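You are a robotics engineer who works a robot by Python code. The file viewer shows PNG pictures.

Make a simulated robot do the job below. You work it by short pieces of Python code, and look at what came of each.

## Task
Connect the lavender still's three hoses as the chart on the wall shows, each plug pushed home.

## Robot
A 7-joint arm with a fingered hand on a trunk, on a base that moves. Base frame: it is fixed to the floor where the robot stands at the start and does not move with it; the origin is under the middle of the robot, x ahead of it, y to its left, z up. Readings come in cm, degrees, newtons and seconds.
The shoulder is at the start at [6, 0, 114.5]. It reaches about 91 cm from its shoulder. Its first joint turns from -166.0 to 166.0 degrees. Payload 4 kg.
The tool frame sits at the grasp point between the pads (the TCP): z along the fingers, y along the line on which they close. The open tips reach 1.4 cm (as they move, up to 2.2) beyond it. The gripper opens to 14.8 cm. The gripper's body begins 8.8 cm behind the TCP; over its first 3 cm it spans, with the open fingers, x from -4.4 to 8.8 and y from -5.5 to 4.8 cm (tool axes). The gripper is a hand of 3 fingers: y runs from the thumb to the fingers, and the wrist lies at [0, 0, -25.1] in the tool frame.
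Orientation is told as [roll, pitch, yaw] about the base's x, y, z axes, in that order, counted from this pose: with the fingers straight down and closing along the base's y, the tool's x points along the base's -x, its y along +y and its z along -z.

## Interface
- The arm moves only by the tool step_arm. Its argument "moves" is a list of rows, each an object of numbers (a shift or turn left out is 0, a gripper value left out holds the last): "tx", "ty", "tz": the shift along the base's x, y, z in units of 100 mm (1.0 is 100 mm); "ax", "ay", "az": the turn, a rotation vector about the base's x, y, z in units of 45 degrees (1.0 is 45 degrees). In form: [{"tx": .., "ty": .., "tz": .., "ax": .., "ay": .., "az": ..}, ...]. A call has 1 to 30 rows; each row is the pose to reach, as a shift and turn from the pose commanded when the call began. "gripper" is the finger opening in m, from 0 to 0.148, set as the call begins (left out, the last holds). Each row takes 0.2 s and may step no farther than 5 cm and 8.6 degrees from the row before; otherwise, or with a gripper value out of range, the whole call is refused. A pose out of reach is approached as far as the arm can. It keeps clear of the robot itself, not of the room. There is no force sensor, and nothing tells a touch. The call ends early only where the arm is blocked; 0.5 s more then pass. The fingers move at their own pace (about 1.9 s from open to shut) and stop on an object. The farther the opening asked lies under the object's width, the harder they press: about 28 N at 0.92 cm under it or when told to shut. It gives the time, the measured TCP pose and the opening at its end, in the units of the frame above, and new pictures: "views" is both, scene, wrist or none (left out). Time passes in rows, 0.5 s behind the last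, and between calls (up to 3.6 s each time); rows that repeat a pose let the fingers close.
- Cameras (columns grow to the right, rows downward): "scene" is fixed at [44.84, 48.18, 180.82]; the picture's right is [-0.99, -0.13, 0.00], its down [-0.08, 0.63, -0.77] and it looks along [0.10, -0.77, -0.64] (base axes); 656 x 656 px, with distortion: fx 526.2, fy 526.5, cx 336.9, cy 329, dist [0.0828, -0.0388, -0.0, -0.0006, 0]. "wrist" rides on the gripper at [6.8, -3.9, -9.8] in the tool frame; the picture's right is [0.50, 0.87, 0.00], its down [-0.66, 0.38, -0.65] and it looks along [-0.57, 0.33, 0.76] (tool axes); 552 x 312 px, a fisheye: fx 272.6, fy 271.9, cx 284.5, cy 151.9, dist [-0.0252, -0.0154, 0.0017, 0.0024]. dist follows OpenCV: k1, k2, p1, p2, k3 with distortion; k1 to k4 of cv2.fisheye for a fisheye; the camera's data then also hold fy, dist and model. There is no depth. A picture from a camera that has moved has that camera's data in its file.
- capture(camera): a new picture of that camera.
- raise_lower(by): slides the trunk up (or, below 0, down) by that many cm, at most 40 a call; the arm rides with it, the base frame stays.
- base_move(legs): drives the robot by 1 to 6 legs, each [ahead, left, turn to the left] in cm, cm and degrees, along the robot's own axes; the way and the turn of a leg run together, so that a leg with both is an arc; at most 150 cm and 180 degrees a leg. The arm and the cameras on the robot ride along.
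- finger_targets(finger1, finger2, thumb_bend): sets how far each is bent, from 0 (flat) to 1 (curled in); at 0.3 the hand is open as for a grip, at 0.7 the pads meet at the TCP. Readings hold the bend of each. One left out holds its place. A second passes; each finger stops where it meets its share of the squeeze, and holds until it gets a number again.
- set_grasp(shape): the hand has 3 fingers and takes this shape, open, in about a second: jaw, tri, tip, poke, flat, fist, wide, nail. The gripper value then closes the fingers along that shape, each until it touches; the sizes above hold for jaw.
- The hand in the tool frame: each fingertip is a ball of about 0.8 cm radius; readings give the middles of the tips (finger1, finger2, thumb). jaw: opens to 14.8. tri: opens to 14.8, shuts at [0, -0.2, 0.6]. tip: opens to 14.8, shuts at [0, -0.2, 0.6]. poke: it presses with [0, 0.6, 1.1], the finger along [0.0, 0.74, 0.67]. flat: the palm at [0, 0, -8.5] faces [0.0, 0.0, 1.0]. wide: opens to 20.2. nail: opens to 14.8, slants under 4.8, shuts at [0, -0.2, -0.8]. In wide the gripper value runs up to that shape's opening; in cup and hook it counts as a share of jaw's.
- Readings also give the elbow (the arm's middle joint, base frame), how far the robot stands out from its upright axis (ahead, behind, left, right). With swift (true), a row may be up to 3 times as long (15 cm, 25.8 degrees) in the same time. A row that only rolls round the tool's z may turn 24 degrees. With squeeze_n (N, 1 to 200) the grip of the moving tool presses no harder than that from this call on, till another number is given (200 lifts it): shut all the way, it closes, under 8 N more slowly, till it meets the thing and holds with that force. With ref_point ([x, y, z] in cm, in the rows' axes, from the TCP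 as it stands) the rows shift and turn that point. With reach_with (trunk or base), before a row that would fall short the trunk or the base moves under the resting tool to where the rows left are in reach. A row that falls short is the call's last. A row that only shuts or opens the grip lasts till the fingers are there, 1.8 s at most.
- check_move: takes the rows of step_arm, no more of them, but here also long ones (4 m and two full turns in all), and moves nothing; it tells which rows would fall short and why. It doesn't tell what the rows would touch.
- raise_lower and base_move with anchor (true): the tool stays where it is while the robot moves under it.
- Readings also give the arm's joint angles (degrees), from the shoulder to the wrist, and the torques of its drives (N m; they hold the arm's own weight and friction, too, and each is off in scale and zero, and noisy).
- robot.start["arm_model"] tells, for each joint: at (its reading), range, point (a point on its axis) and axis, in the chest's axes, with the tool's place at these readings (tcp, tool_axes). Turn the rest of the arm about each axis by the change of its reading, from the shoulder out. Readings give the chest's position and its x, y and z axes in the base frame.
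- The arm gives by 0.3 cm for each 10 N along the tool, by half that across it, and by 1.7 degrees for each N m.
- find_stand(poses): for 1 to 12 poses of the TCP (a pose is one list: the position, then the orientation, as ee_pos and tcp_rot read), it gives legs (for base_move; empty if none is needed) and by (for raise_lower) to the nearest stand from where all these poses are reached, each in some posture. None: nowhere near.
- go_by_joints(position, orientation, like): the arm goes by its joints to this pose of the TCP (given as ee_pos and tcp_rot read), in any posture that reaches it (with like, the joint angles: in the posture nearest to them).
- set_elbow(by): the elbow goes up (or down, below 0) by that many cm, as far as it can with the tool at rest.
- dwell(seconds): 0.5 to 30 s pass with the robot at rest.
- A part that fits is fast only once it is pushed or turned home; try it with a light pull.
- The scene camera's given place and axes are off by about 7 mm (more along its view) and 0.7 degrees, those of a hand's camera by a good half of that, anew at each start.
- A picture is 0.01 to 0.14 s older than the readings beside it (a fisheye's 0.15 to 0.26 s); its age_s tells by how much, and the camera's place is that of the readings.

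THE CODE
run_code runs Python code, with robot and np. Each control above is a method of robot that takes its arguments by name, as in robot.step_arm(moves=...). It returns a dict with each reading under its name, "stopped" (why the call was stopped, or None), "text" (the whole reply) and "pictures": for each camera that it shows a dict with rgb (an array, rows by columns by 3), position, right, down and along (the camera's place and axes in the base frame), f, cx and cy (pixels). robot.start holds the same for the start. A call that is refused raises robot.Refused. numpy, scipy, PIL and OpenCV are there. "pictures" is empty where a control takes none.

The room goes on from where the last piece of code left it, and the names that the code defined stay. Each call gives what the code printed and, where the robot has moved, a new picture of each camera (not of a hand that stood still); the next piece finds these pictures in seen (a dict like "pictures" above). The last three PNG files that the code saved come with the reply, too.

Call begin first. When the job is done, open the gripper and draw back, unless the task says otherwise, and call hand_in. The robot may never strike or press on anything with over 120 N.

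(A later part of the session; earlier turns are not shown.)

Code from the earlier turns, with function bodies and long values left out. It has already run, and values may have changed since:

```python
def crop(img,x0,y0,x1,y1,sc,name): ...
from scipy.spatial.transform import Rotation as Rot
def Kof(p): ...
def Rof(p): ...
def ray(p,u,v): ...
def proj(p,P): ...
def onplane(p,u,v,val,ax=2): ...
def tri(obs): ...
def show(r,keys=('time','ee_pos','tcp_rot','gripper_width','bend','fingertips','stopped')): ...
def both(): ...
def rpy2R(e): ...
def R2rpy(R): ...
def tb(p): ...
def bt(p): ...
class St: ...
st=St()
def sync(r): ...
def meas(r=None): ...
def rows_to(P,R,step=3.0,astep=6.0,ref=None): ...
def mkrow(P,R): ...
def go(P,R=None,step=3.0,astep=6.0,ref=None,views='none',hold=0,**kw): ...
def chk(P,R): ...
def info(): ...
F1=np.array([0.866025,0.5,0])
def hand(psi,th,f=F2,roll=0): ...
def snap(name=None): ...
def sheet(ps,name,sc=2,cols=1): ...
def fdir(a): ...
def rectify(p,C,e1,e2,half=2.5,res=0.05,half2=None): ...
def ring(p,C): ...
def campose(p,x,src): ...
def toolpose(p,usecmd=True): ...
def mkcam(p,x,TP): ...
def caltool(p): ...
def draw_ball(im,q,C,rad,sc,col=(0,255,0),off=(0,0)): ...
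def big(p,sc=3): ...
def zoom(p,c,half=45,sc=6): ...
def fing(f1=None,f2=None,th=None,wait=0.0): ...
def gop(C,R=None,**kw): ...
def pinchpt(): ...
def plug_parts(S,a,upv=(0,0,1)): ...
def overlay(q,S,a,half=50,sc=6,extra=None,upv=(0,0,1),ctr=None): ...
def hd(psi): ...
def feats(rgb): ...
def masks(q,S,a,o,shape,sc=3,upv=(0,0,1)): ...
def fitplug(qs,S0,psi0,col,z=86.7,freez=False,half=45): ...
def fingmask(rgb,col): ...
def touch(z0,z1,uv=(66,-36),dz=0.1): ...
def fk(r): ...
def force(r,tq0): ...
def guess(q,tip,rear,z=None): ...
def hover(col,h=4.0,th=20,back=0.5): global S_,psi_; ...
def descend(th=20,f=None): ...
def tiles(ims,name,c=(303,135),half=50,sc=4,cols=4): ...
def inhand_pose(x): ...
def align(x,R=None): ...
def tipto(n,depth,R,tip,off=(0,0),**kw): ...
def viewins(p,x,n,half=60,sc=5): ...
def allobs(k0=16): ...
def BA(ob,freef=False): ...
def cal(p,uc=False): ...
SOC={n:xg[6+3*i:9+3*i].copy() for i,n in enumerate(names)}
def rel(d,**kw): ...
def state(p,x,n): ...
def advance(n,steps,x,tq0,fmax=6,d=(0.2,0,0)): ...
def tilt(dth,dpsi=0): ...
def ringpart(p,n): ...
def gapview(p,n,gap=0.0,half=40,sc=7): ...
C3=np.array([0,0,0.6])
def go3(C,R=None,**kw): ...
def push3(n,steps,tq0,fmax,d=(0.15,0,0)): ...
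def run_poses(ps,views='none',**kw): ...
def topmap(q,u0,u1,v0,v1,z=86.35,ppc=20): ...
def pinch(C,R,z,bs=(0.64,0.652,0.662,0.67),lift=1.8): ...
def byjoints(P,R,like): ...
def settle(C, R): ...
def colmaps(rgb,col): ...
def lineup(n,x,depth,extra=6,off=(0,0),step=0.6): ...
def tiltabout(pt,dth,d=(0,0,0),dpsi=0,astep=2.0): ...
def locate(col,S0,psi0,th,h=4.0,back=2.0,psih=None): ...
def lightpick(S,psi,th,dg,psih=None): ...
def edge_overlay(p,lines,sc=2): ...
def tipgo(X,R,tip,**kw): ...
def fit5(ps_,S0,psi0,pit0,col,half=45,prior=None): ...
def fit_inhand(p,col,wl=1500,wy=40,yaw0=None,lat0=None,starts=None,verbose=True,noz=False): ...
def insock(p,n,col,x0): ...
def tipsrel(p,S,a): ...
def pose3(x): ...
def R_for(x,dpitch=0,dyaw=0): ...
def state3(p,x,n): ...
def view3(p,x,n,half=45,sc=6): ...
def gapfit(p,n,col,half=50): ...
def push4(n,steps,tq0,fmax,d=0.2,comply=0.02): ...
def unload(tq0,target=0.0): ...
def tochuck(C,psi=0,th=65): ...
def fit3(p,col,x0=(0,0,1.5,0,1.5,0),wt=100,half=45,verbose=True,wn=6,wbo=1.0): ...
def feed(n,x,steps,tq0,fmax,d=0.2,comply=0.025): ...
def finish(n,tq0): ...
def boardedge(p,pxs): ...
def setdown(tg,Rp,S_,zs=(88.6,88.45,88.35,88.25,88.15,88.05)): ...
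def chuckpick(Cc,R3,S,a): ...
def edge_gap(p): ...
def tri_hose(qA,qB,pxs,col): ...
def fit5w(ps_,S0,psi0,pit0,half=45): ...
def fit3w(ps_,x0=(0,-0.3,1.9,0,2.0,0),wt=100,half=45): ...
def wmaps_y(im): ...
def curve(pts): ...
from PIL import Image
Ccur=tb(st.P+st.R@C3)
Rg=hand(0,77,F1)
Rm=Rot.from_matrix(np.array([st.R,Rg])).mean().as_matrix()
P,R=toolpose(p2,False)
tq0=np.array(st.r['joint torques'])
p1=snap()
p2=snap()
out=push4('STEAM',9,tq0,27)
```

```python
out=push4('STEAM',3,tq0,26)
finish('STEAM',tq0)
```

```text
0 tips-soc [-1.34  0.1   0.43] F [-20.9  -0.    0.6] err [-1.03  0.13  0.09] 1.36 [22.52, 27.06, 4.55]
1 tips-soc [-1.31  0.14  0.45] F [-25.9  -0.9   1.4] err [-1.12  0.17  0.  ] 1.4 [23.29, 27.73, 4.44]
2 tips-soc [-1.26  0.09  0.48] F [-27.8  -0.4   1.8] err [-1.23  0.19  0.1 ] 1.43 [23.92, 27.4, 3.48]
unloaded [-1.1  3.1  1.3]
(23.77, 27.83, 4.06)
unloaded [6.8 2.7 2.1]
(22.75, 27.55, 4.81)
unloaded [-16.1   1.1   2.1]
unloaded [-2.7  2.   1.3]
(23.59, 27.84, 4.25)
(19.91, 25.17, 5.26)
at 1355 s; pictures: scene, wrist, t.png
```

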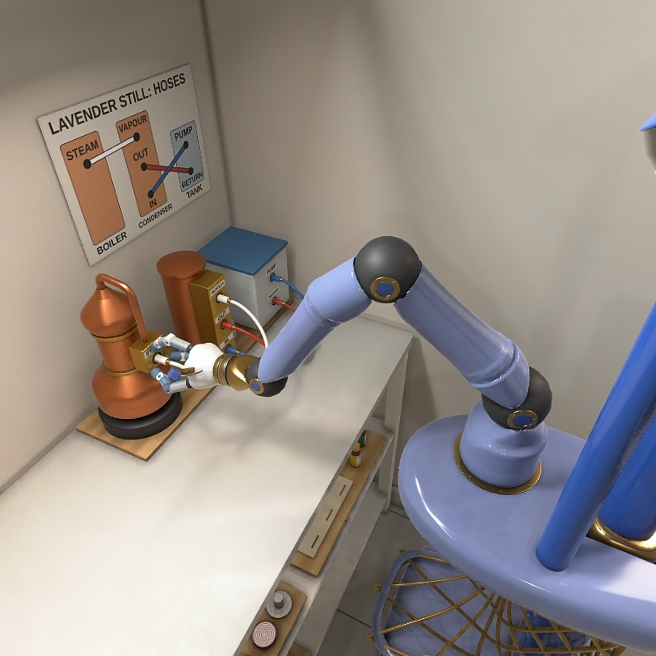

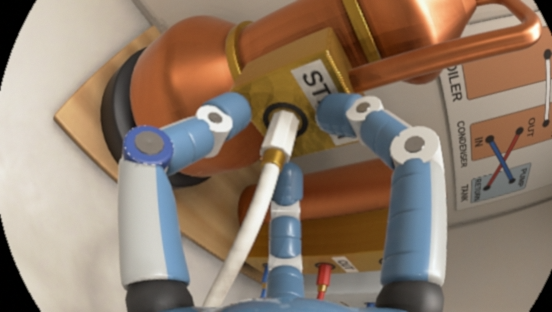

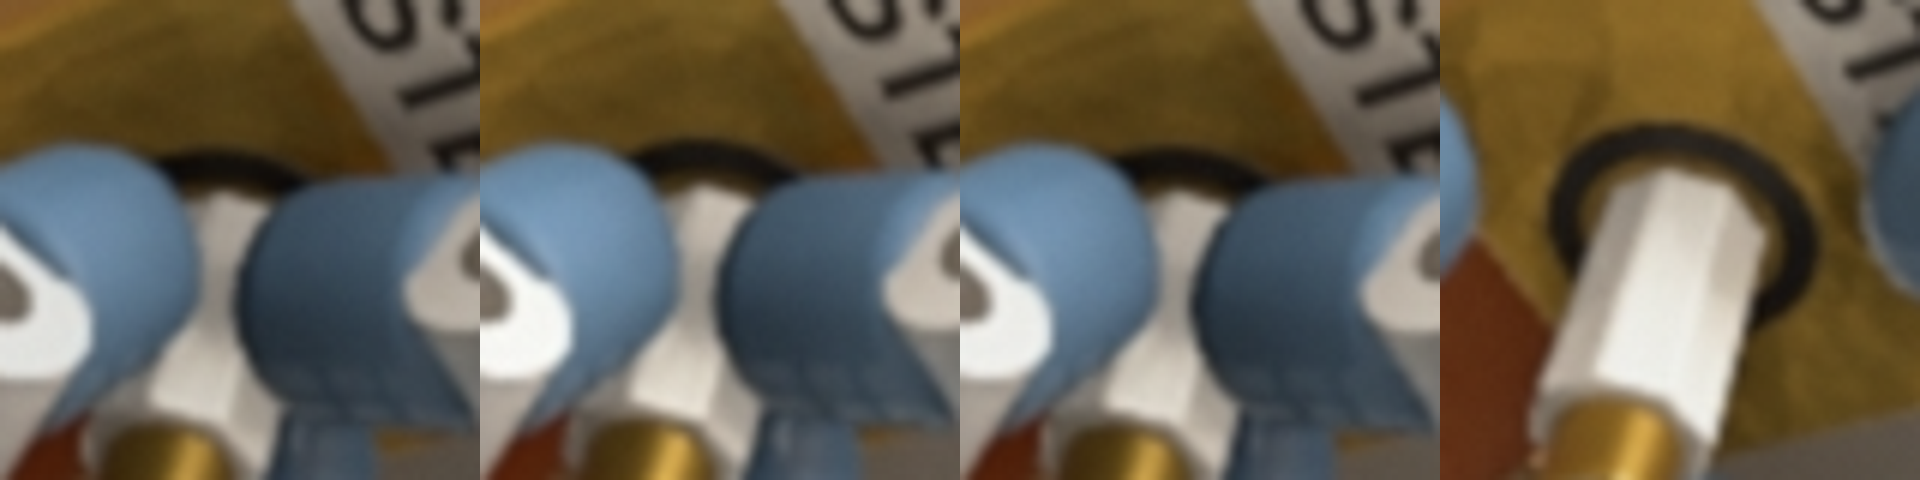

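```python
rel([-2.5,0,0.6]); rel([-3,0,5],hold=1); p1=snap(); info()
tiles([p1],'t.png',c=(270,170),half=90,sc=4,cols=1)
```

```text
t 1356.6 tcp(uvz) [ 86.71   3.44 113.6 ] err [ 0.07 -0.12  0.06] aerr [-0.04  0.02  0.15] 
 q [-23.7, 24.5, -4.5, 121.2, 27.3, -44.7, 46.4] elbow [ 41.88  -3.12 143.85] 
 tips [[2.4, 1.41, 0.61], [-2.38, 1.39, 0.56], [0.07, -2.77, 0.63]] [0.59, 0.59, 0.59] tq [0.96, -12.05, -0.27, -5.95, -0.15, -1.13, -0.08]
at 1357 s; pictures: scene, wrist, t.png
```

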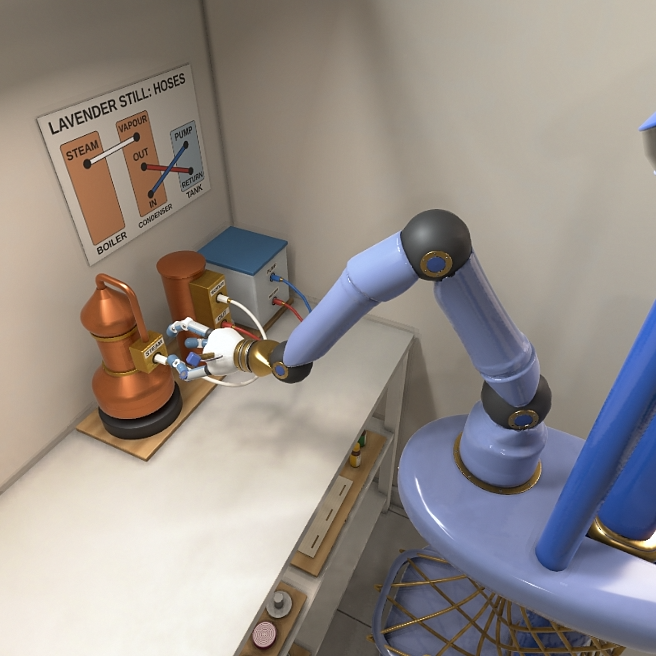

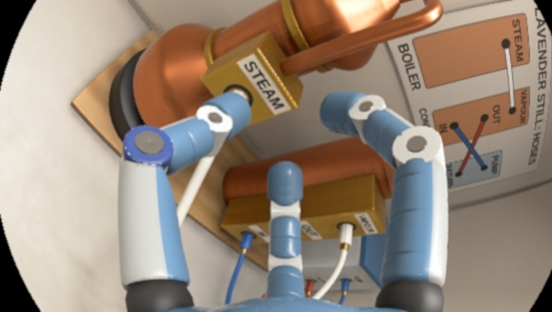

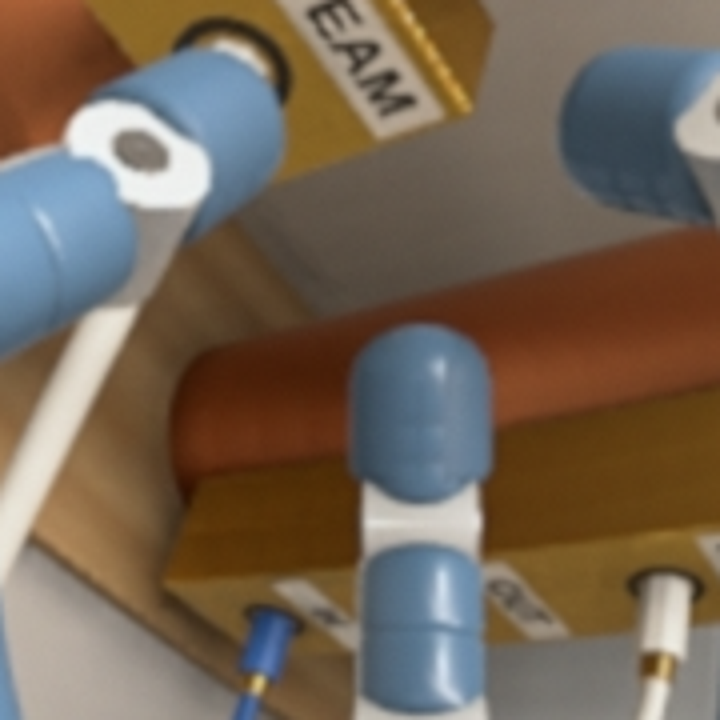

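```python
rel([-2,0,4])
go(bt([80,0,121]),hand(0,45,F1),hold=1); p1=snap(); info()
sc=robot.capture(camera='scene')['pictures']['scene']
im=Image.fromarray(sc['rgb']).crop((70,220,350,470)).resize((1120,1000),Image.BICUBIC); im.save('s.png')
```

```text
t 1359.2 tcp(uvz) [ 80.16  -0.01 121.11] err [ 0.16 -0.01  0.11] aerr [-0.06  0.16  0.16] 
 q [-20.2, 4.7, -5.6, 108.2, 155.9, -25.3, -87.2] elbow [ 32.4   -7.92 148.  ] 
 tips [[2.4, 1.41, 0.61], [-2.38, 1.39, 0.56], [0.07, -2.77, 0.63]] [0.59, 0.59, 0.59] tq [1.17, -8.73, -0.06, -7.54, -0.18, 0.51, -0.05]
at 1359 s; pictures: scene, wrist, s.png
```

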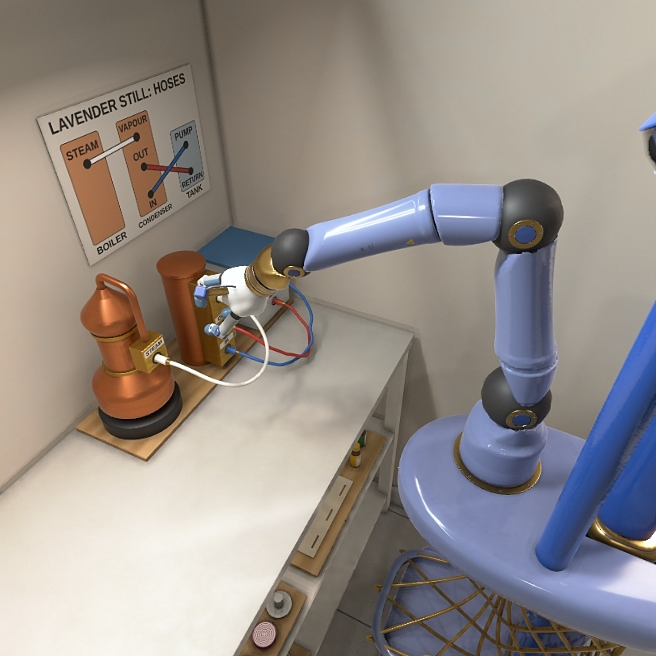

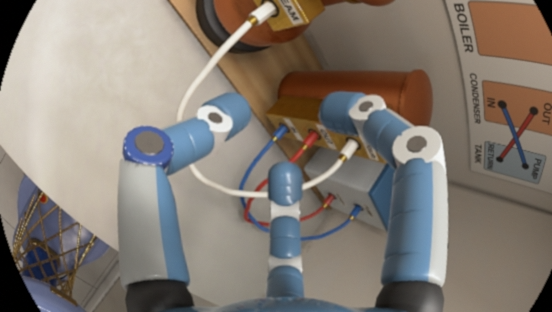

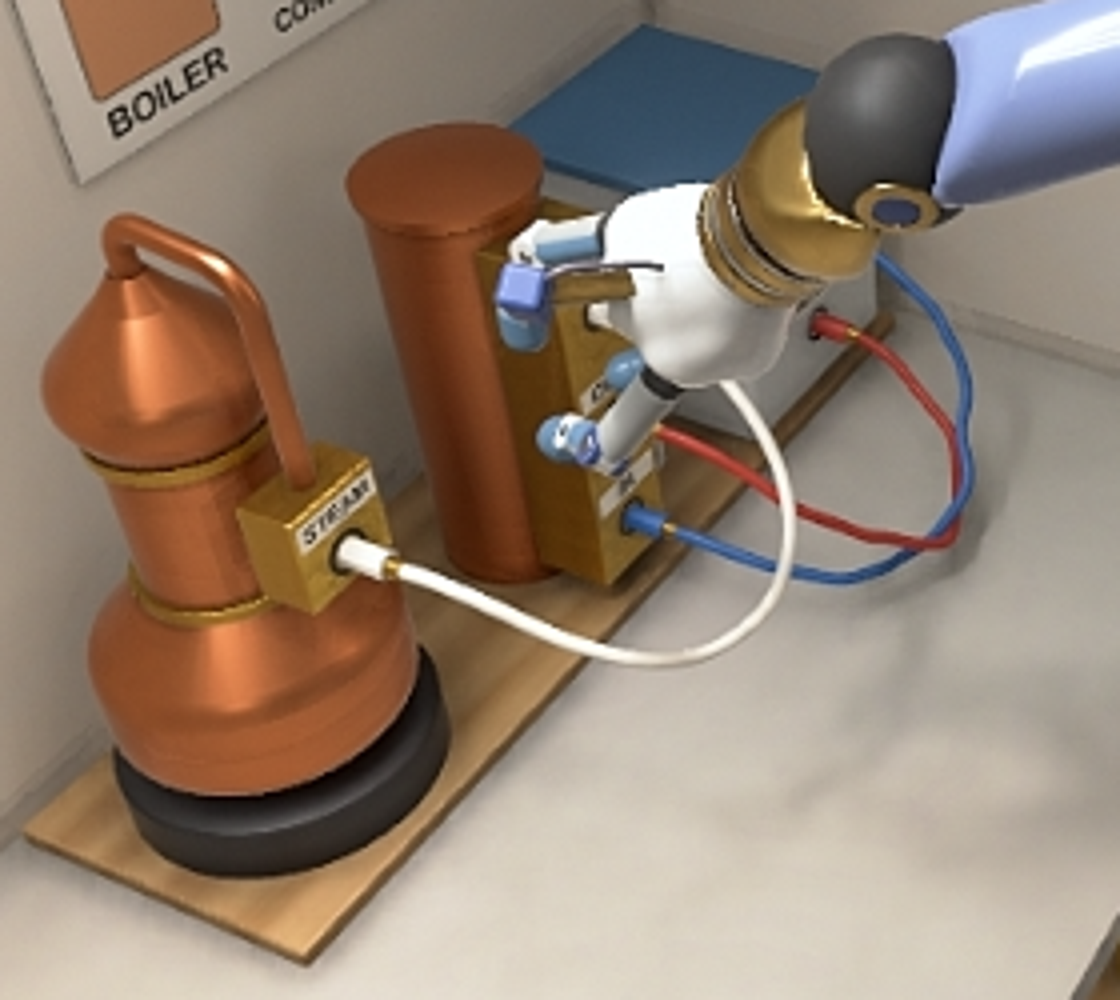

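```python
go(bt([83,-8,119]),hand(0,35,F1),hold=2,gripper=0.08); pA=snap(); info()
for n in SOC: print(n,proj(cal(pA),bt(SOC[n])).round())
ims=[]
for n in ['VAP','OUT','IN','PUMP','RET']:
    try: ims.append(gapview(pA,n,0.0,half=22,sc=8))
    except Exception as e: print(n,e)
Image.fromarray(np.hstack(ims)).save('g.png')
```

```text
t 1360.8 tcp(uvz) [ 83.21  -7.94 119.04] err [0.21 0.06 0.04] aerr [-0.14 -0.12  0.17] 
 q [21.9, 14.0, 28.6, 96.7, 164.7, -36.5, -106.5] elbow [ 37.27 -12.46 146.61] 
 tips [[4.07, 2.34, 0.59], [-4.11, 2.34, 0.65], [0.0, -4.86, 0.62]] [0.49, 0.49, 0.49] tq [0.69, -10.85, 0.85, -7.11, -0.14, 0.6, -0.04]
IN [280.  90.]
OUT [309.  98.]
VAP [349. 111.]
RET [335. 176.]
PUMP [362. 192.]
STEAM [240. -62.]
at 1361 s; pictures: scene, wrist, g.png
```

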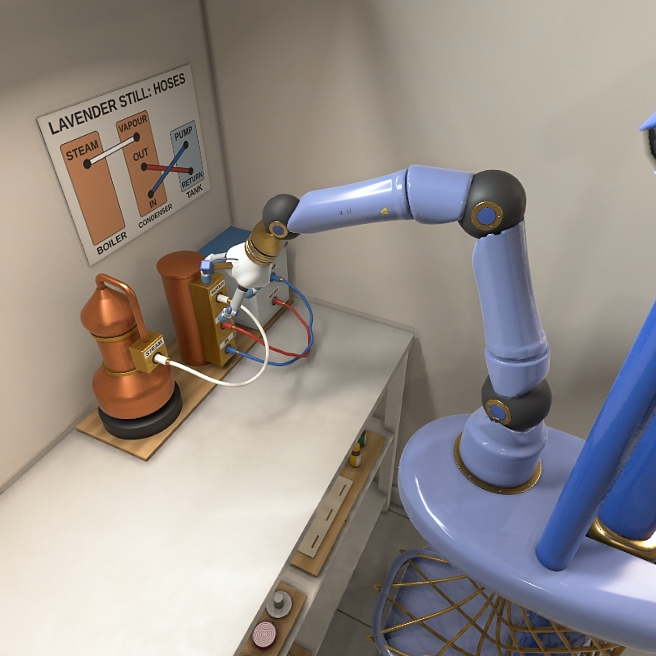

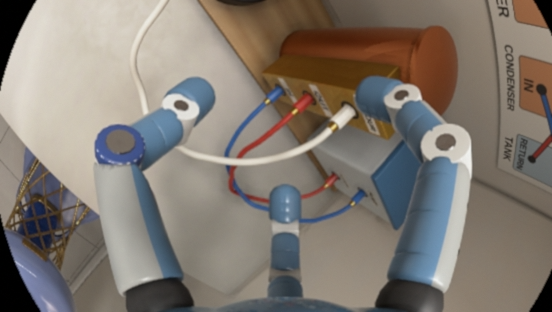

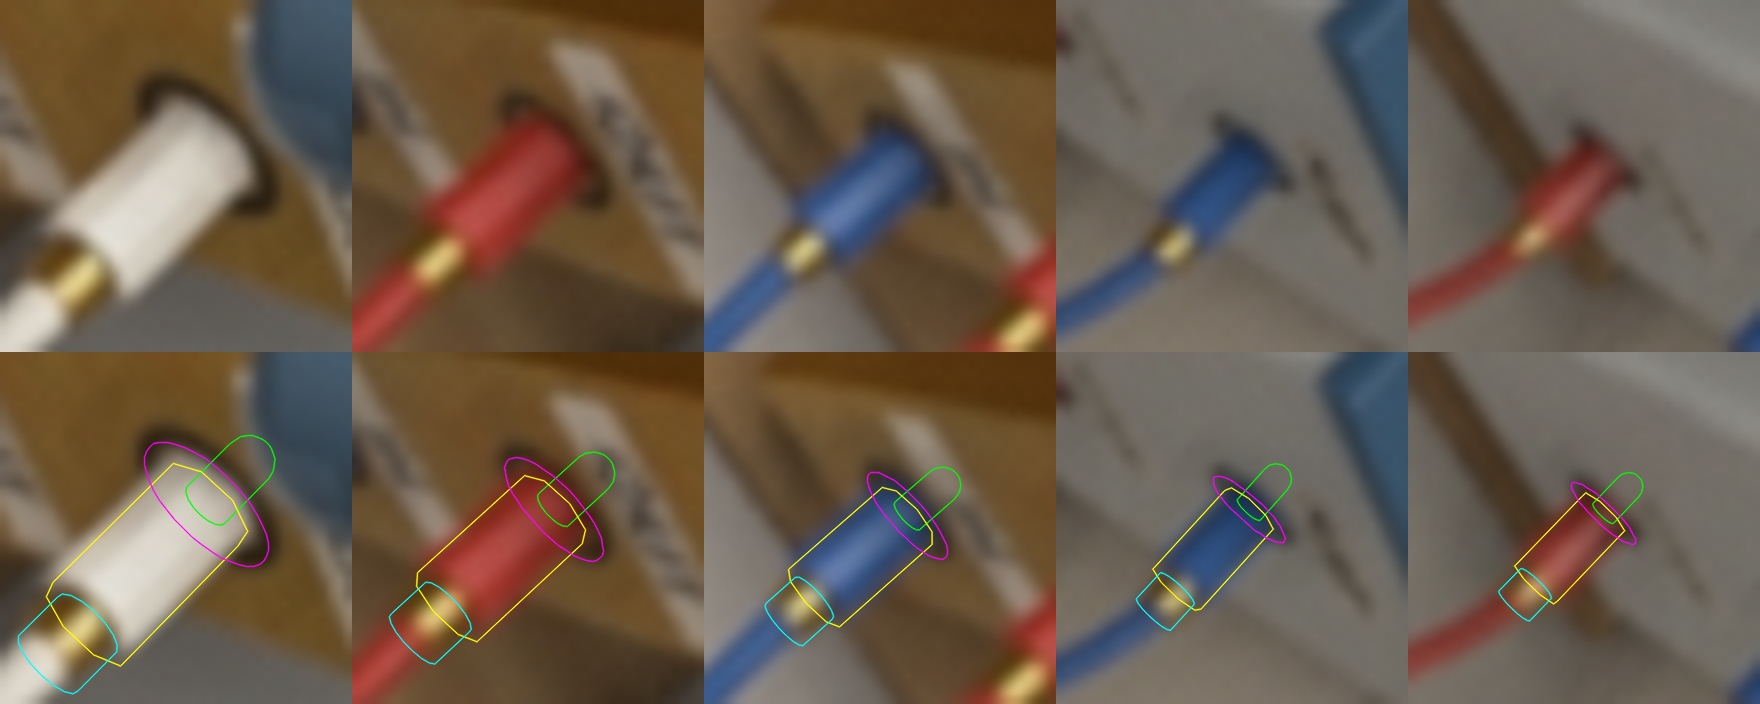

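```python
go(bt([82,11,119]),hand(0,35,F1),hold=2); pB=snap(); info()
Image.fromarray(gapview(pB,'STEAM',0.0,half=26,sc=9)).save('g.png')
```

```text
t 1362.7 tcp(uvz) [ 82.01  10.88 118.91] err [ 0.01 -0.12 -0.09] aerr [-0.14 -0.12  0.07] 
 q [0.7, 22.2, 36.2, 87.7, 139.0, -48.8, -69.2] elbow [ 41.76  -7.75 144.91] 
 tips [[4.07, 2.34, 0.59], [-4.11, 2.34, 0.65], [0.0, -4.86, 0.62]] [0.49, 0.49, 0.49] tq [1.34, -12.32, 2.23, -6.95, -0.31, 0.39, -0.13]
at 1363 s; pictures: scene, wrist, g.png
```

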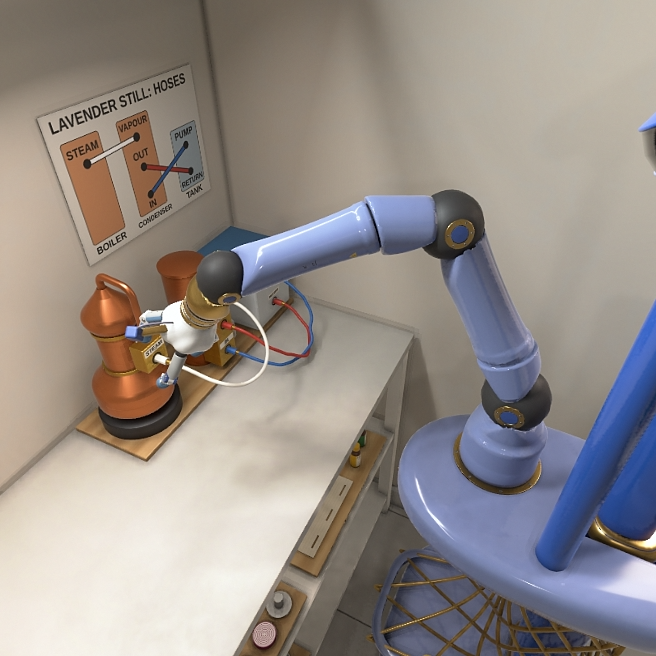

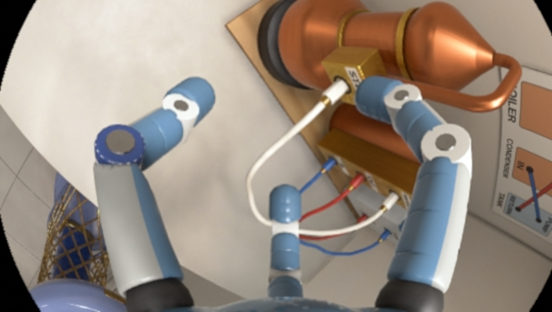

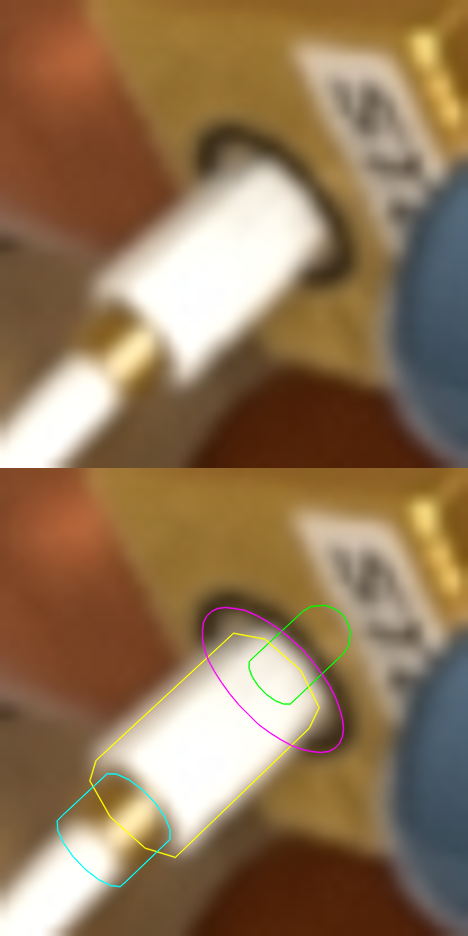

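```python
go(bt([72,10,126]),hand(0,25,F1),hold=2); info()
robot.dwell(seconds=5)
sc=robot.capture(camera='scene')['pictures']['scene']
im=Image.fromarray(sc['rgb']).crop((30,50,350,470)).resize((960,1260),Image.BICUBIC); im.save('s.png')
```

```text
t 1364.2 tcp(uvz) [ 72.14   9.99 126.07] err [ 0.14 -0.01  0.07] aerr [-0.1   0.02  0.32] 
 q [8.2, 9.7, 43.1, 86.9, 158.0, -66.0, -81.3] elbow [ 34.48  -8.45 147.58] 
 tips [[4.07, 2.34, 0.59], [-4.11, 2.34, 0.65], [0.0, -4.86, 0.62]] [0.49, 0.49, 0.49] tq [0.55, -8.1, 1.11, -7.39, -0.35, 0.24, -0.04]
at 1369 s; pictures: scene, wrist, s.png
```

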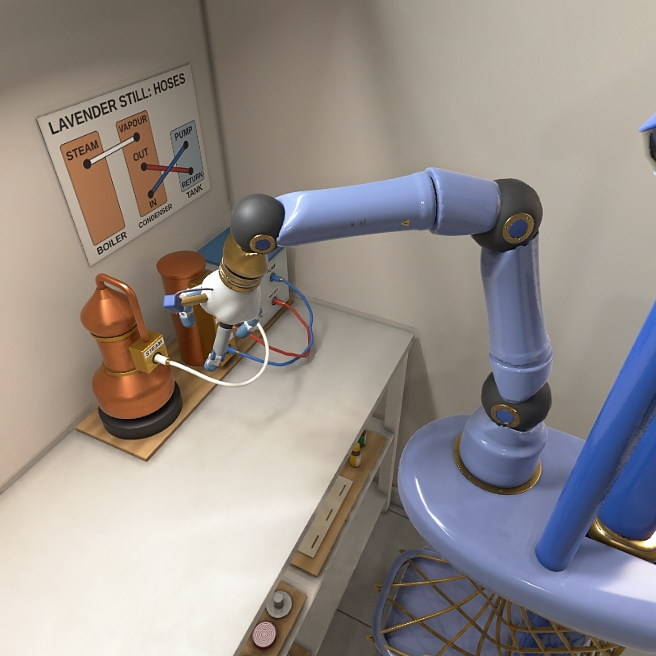

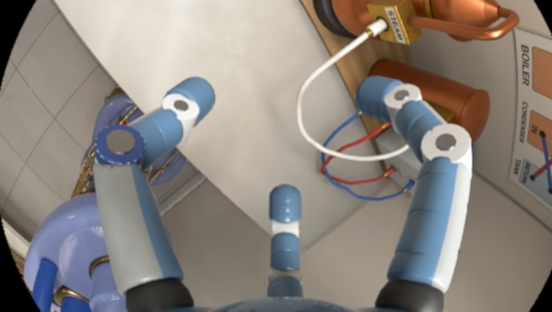

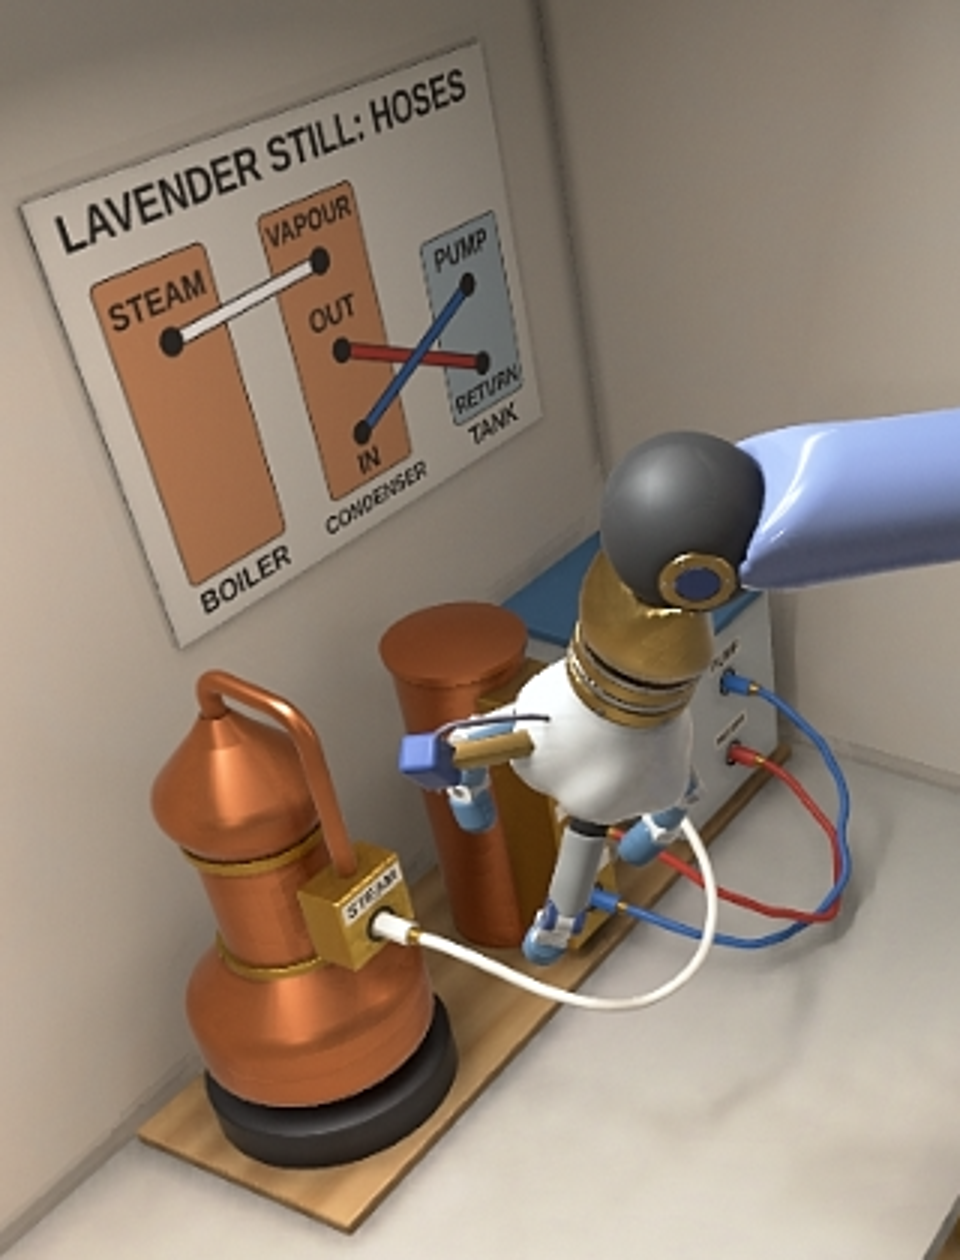

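Request:
hand_in()

```text
Handed in.
```

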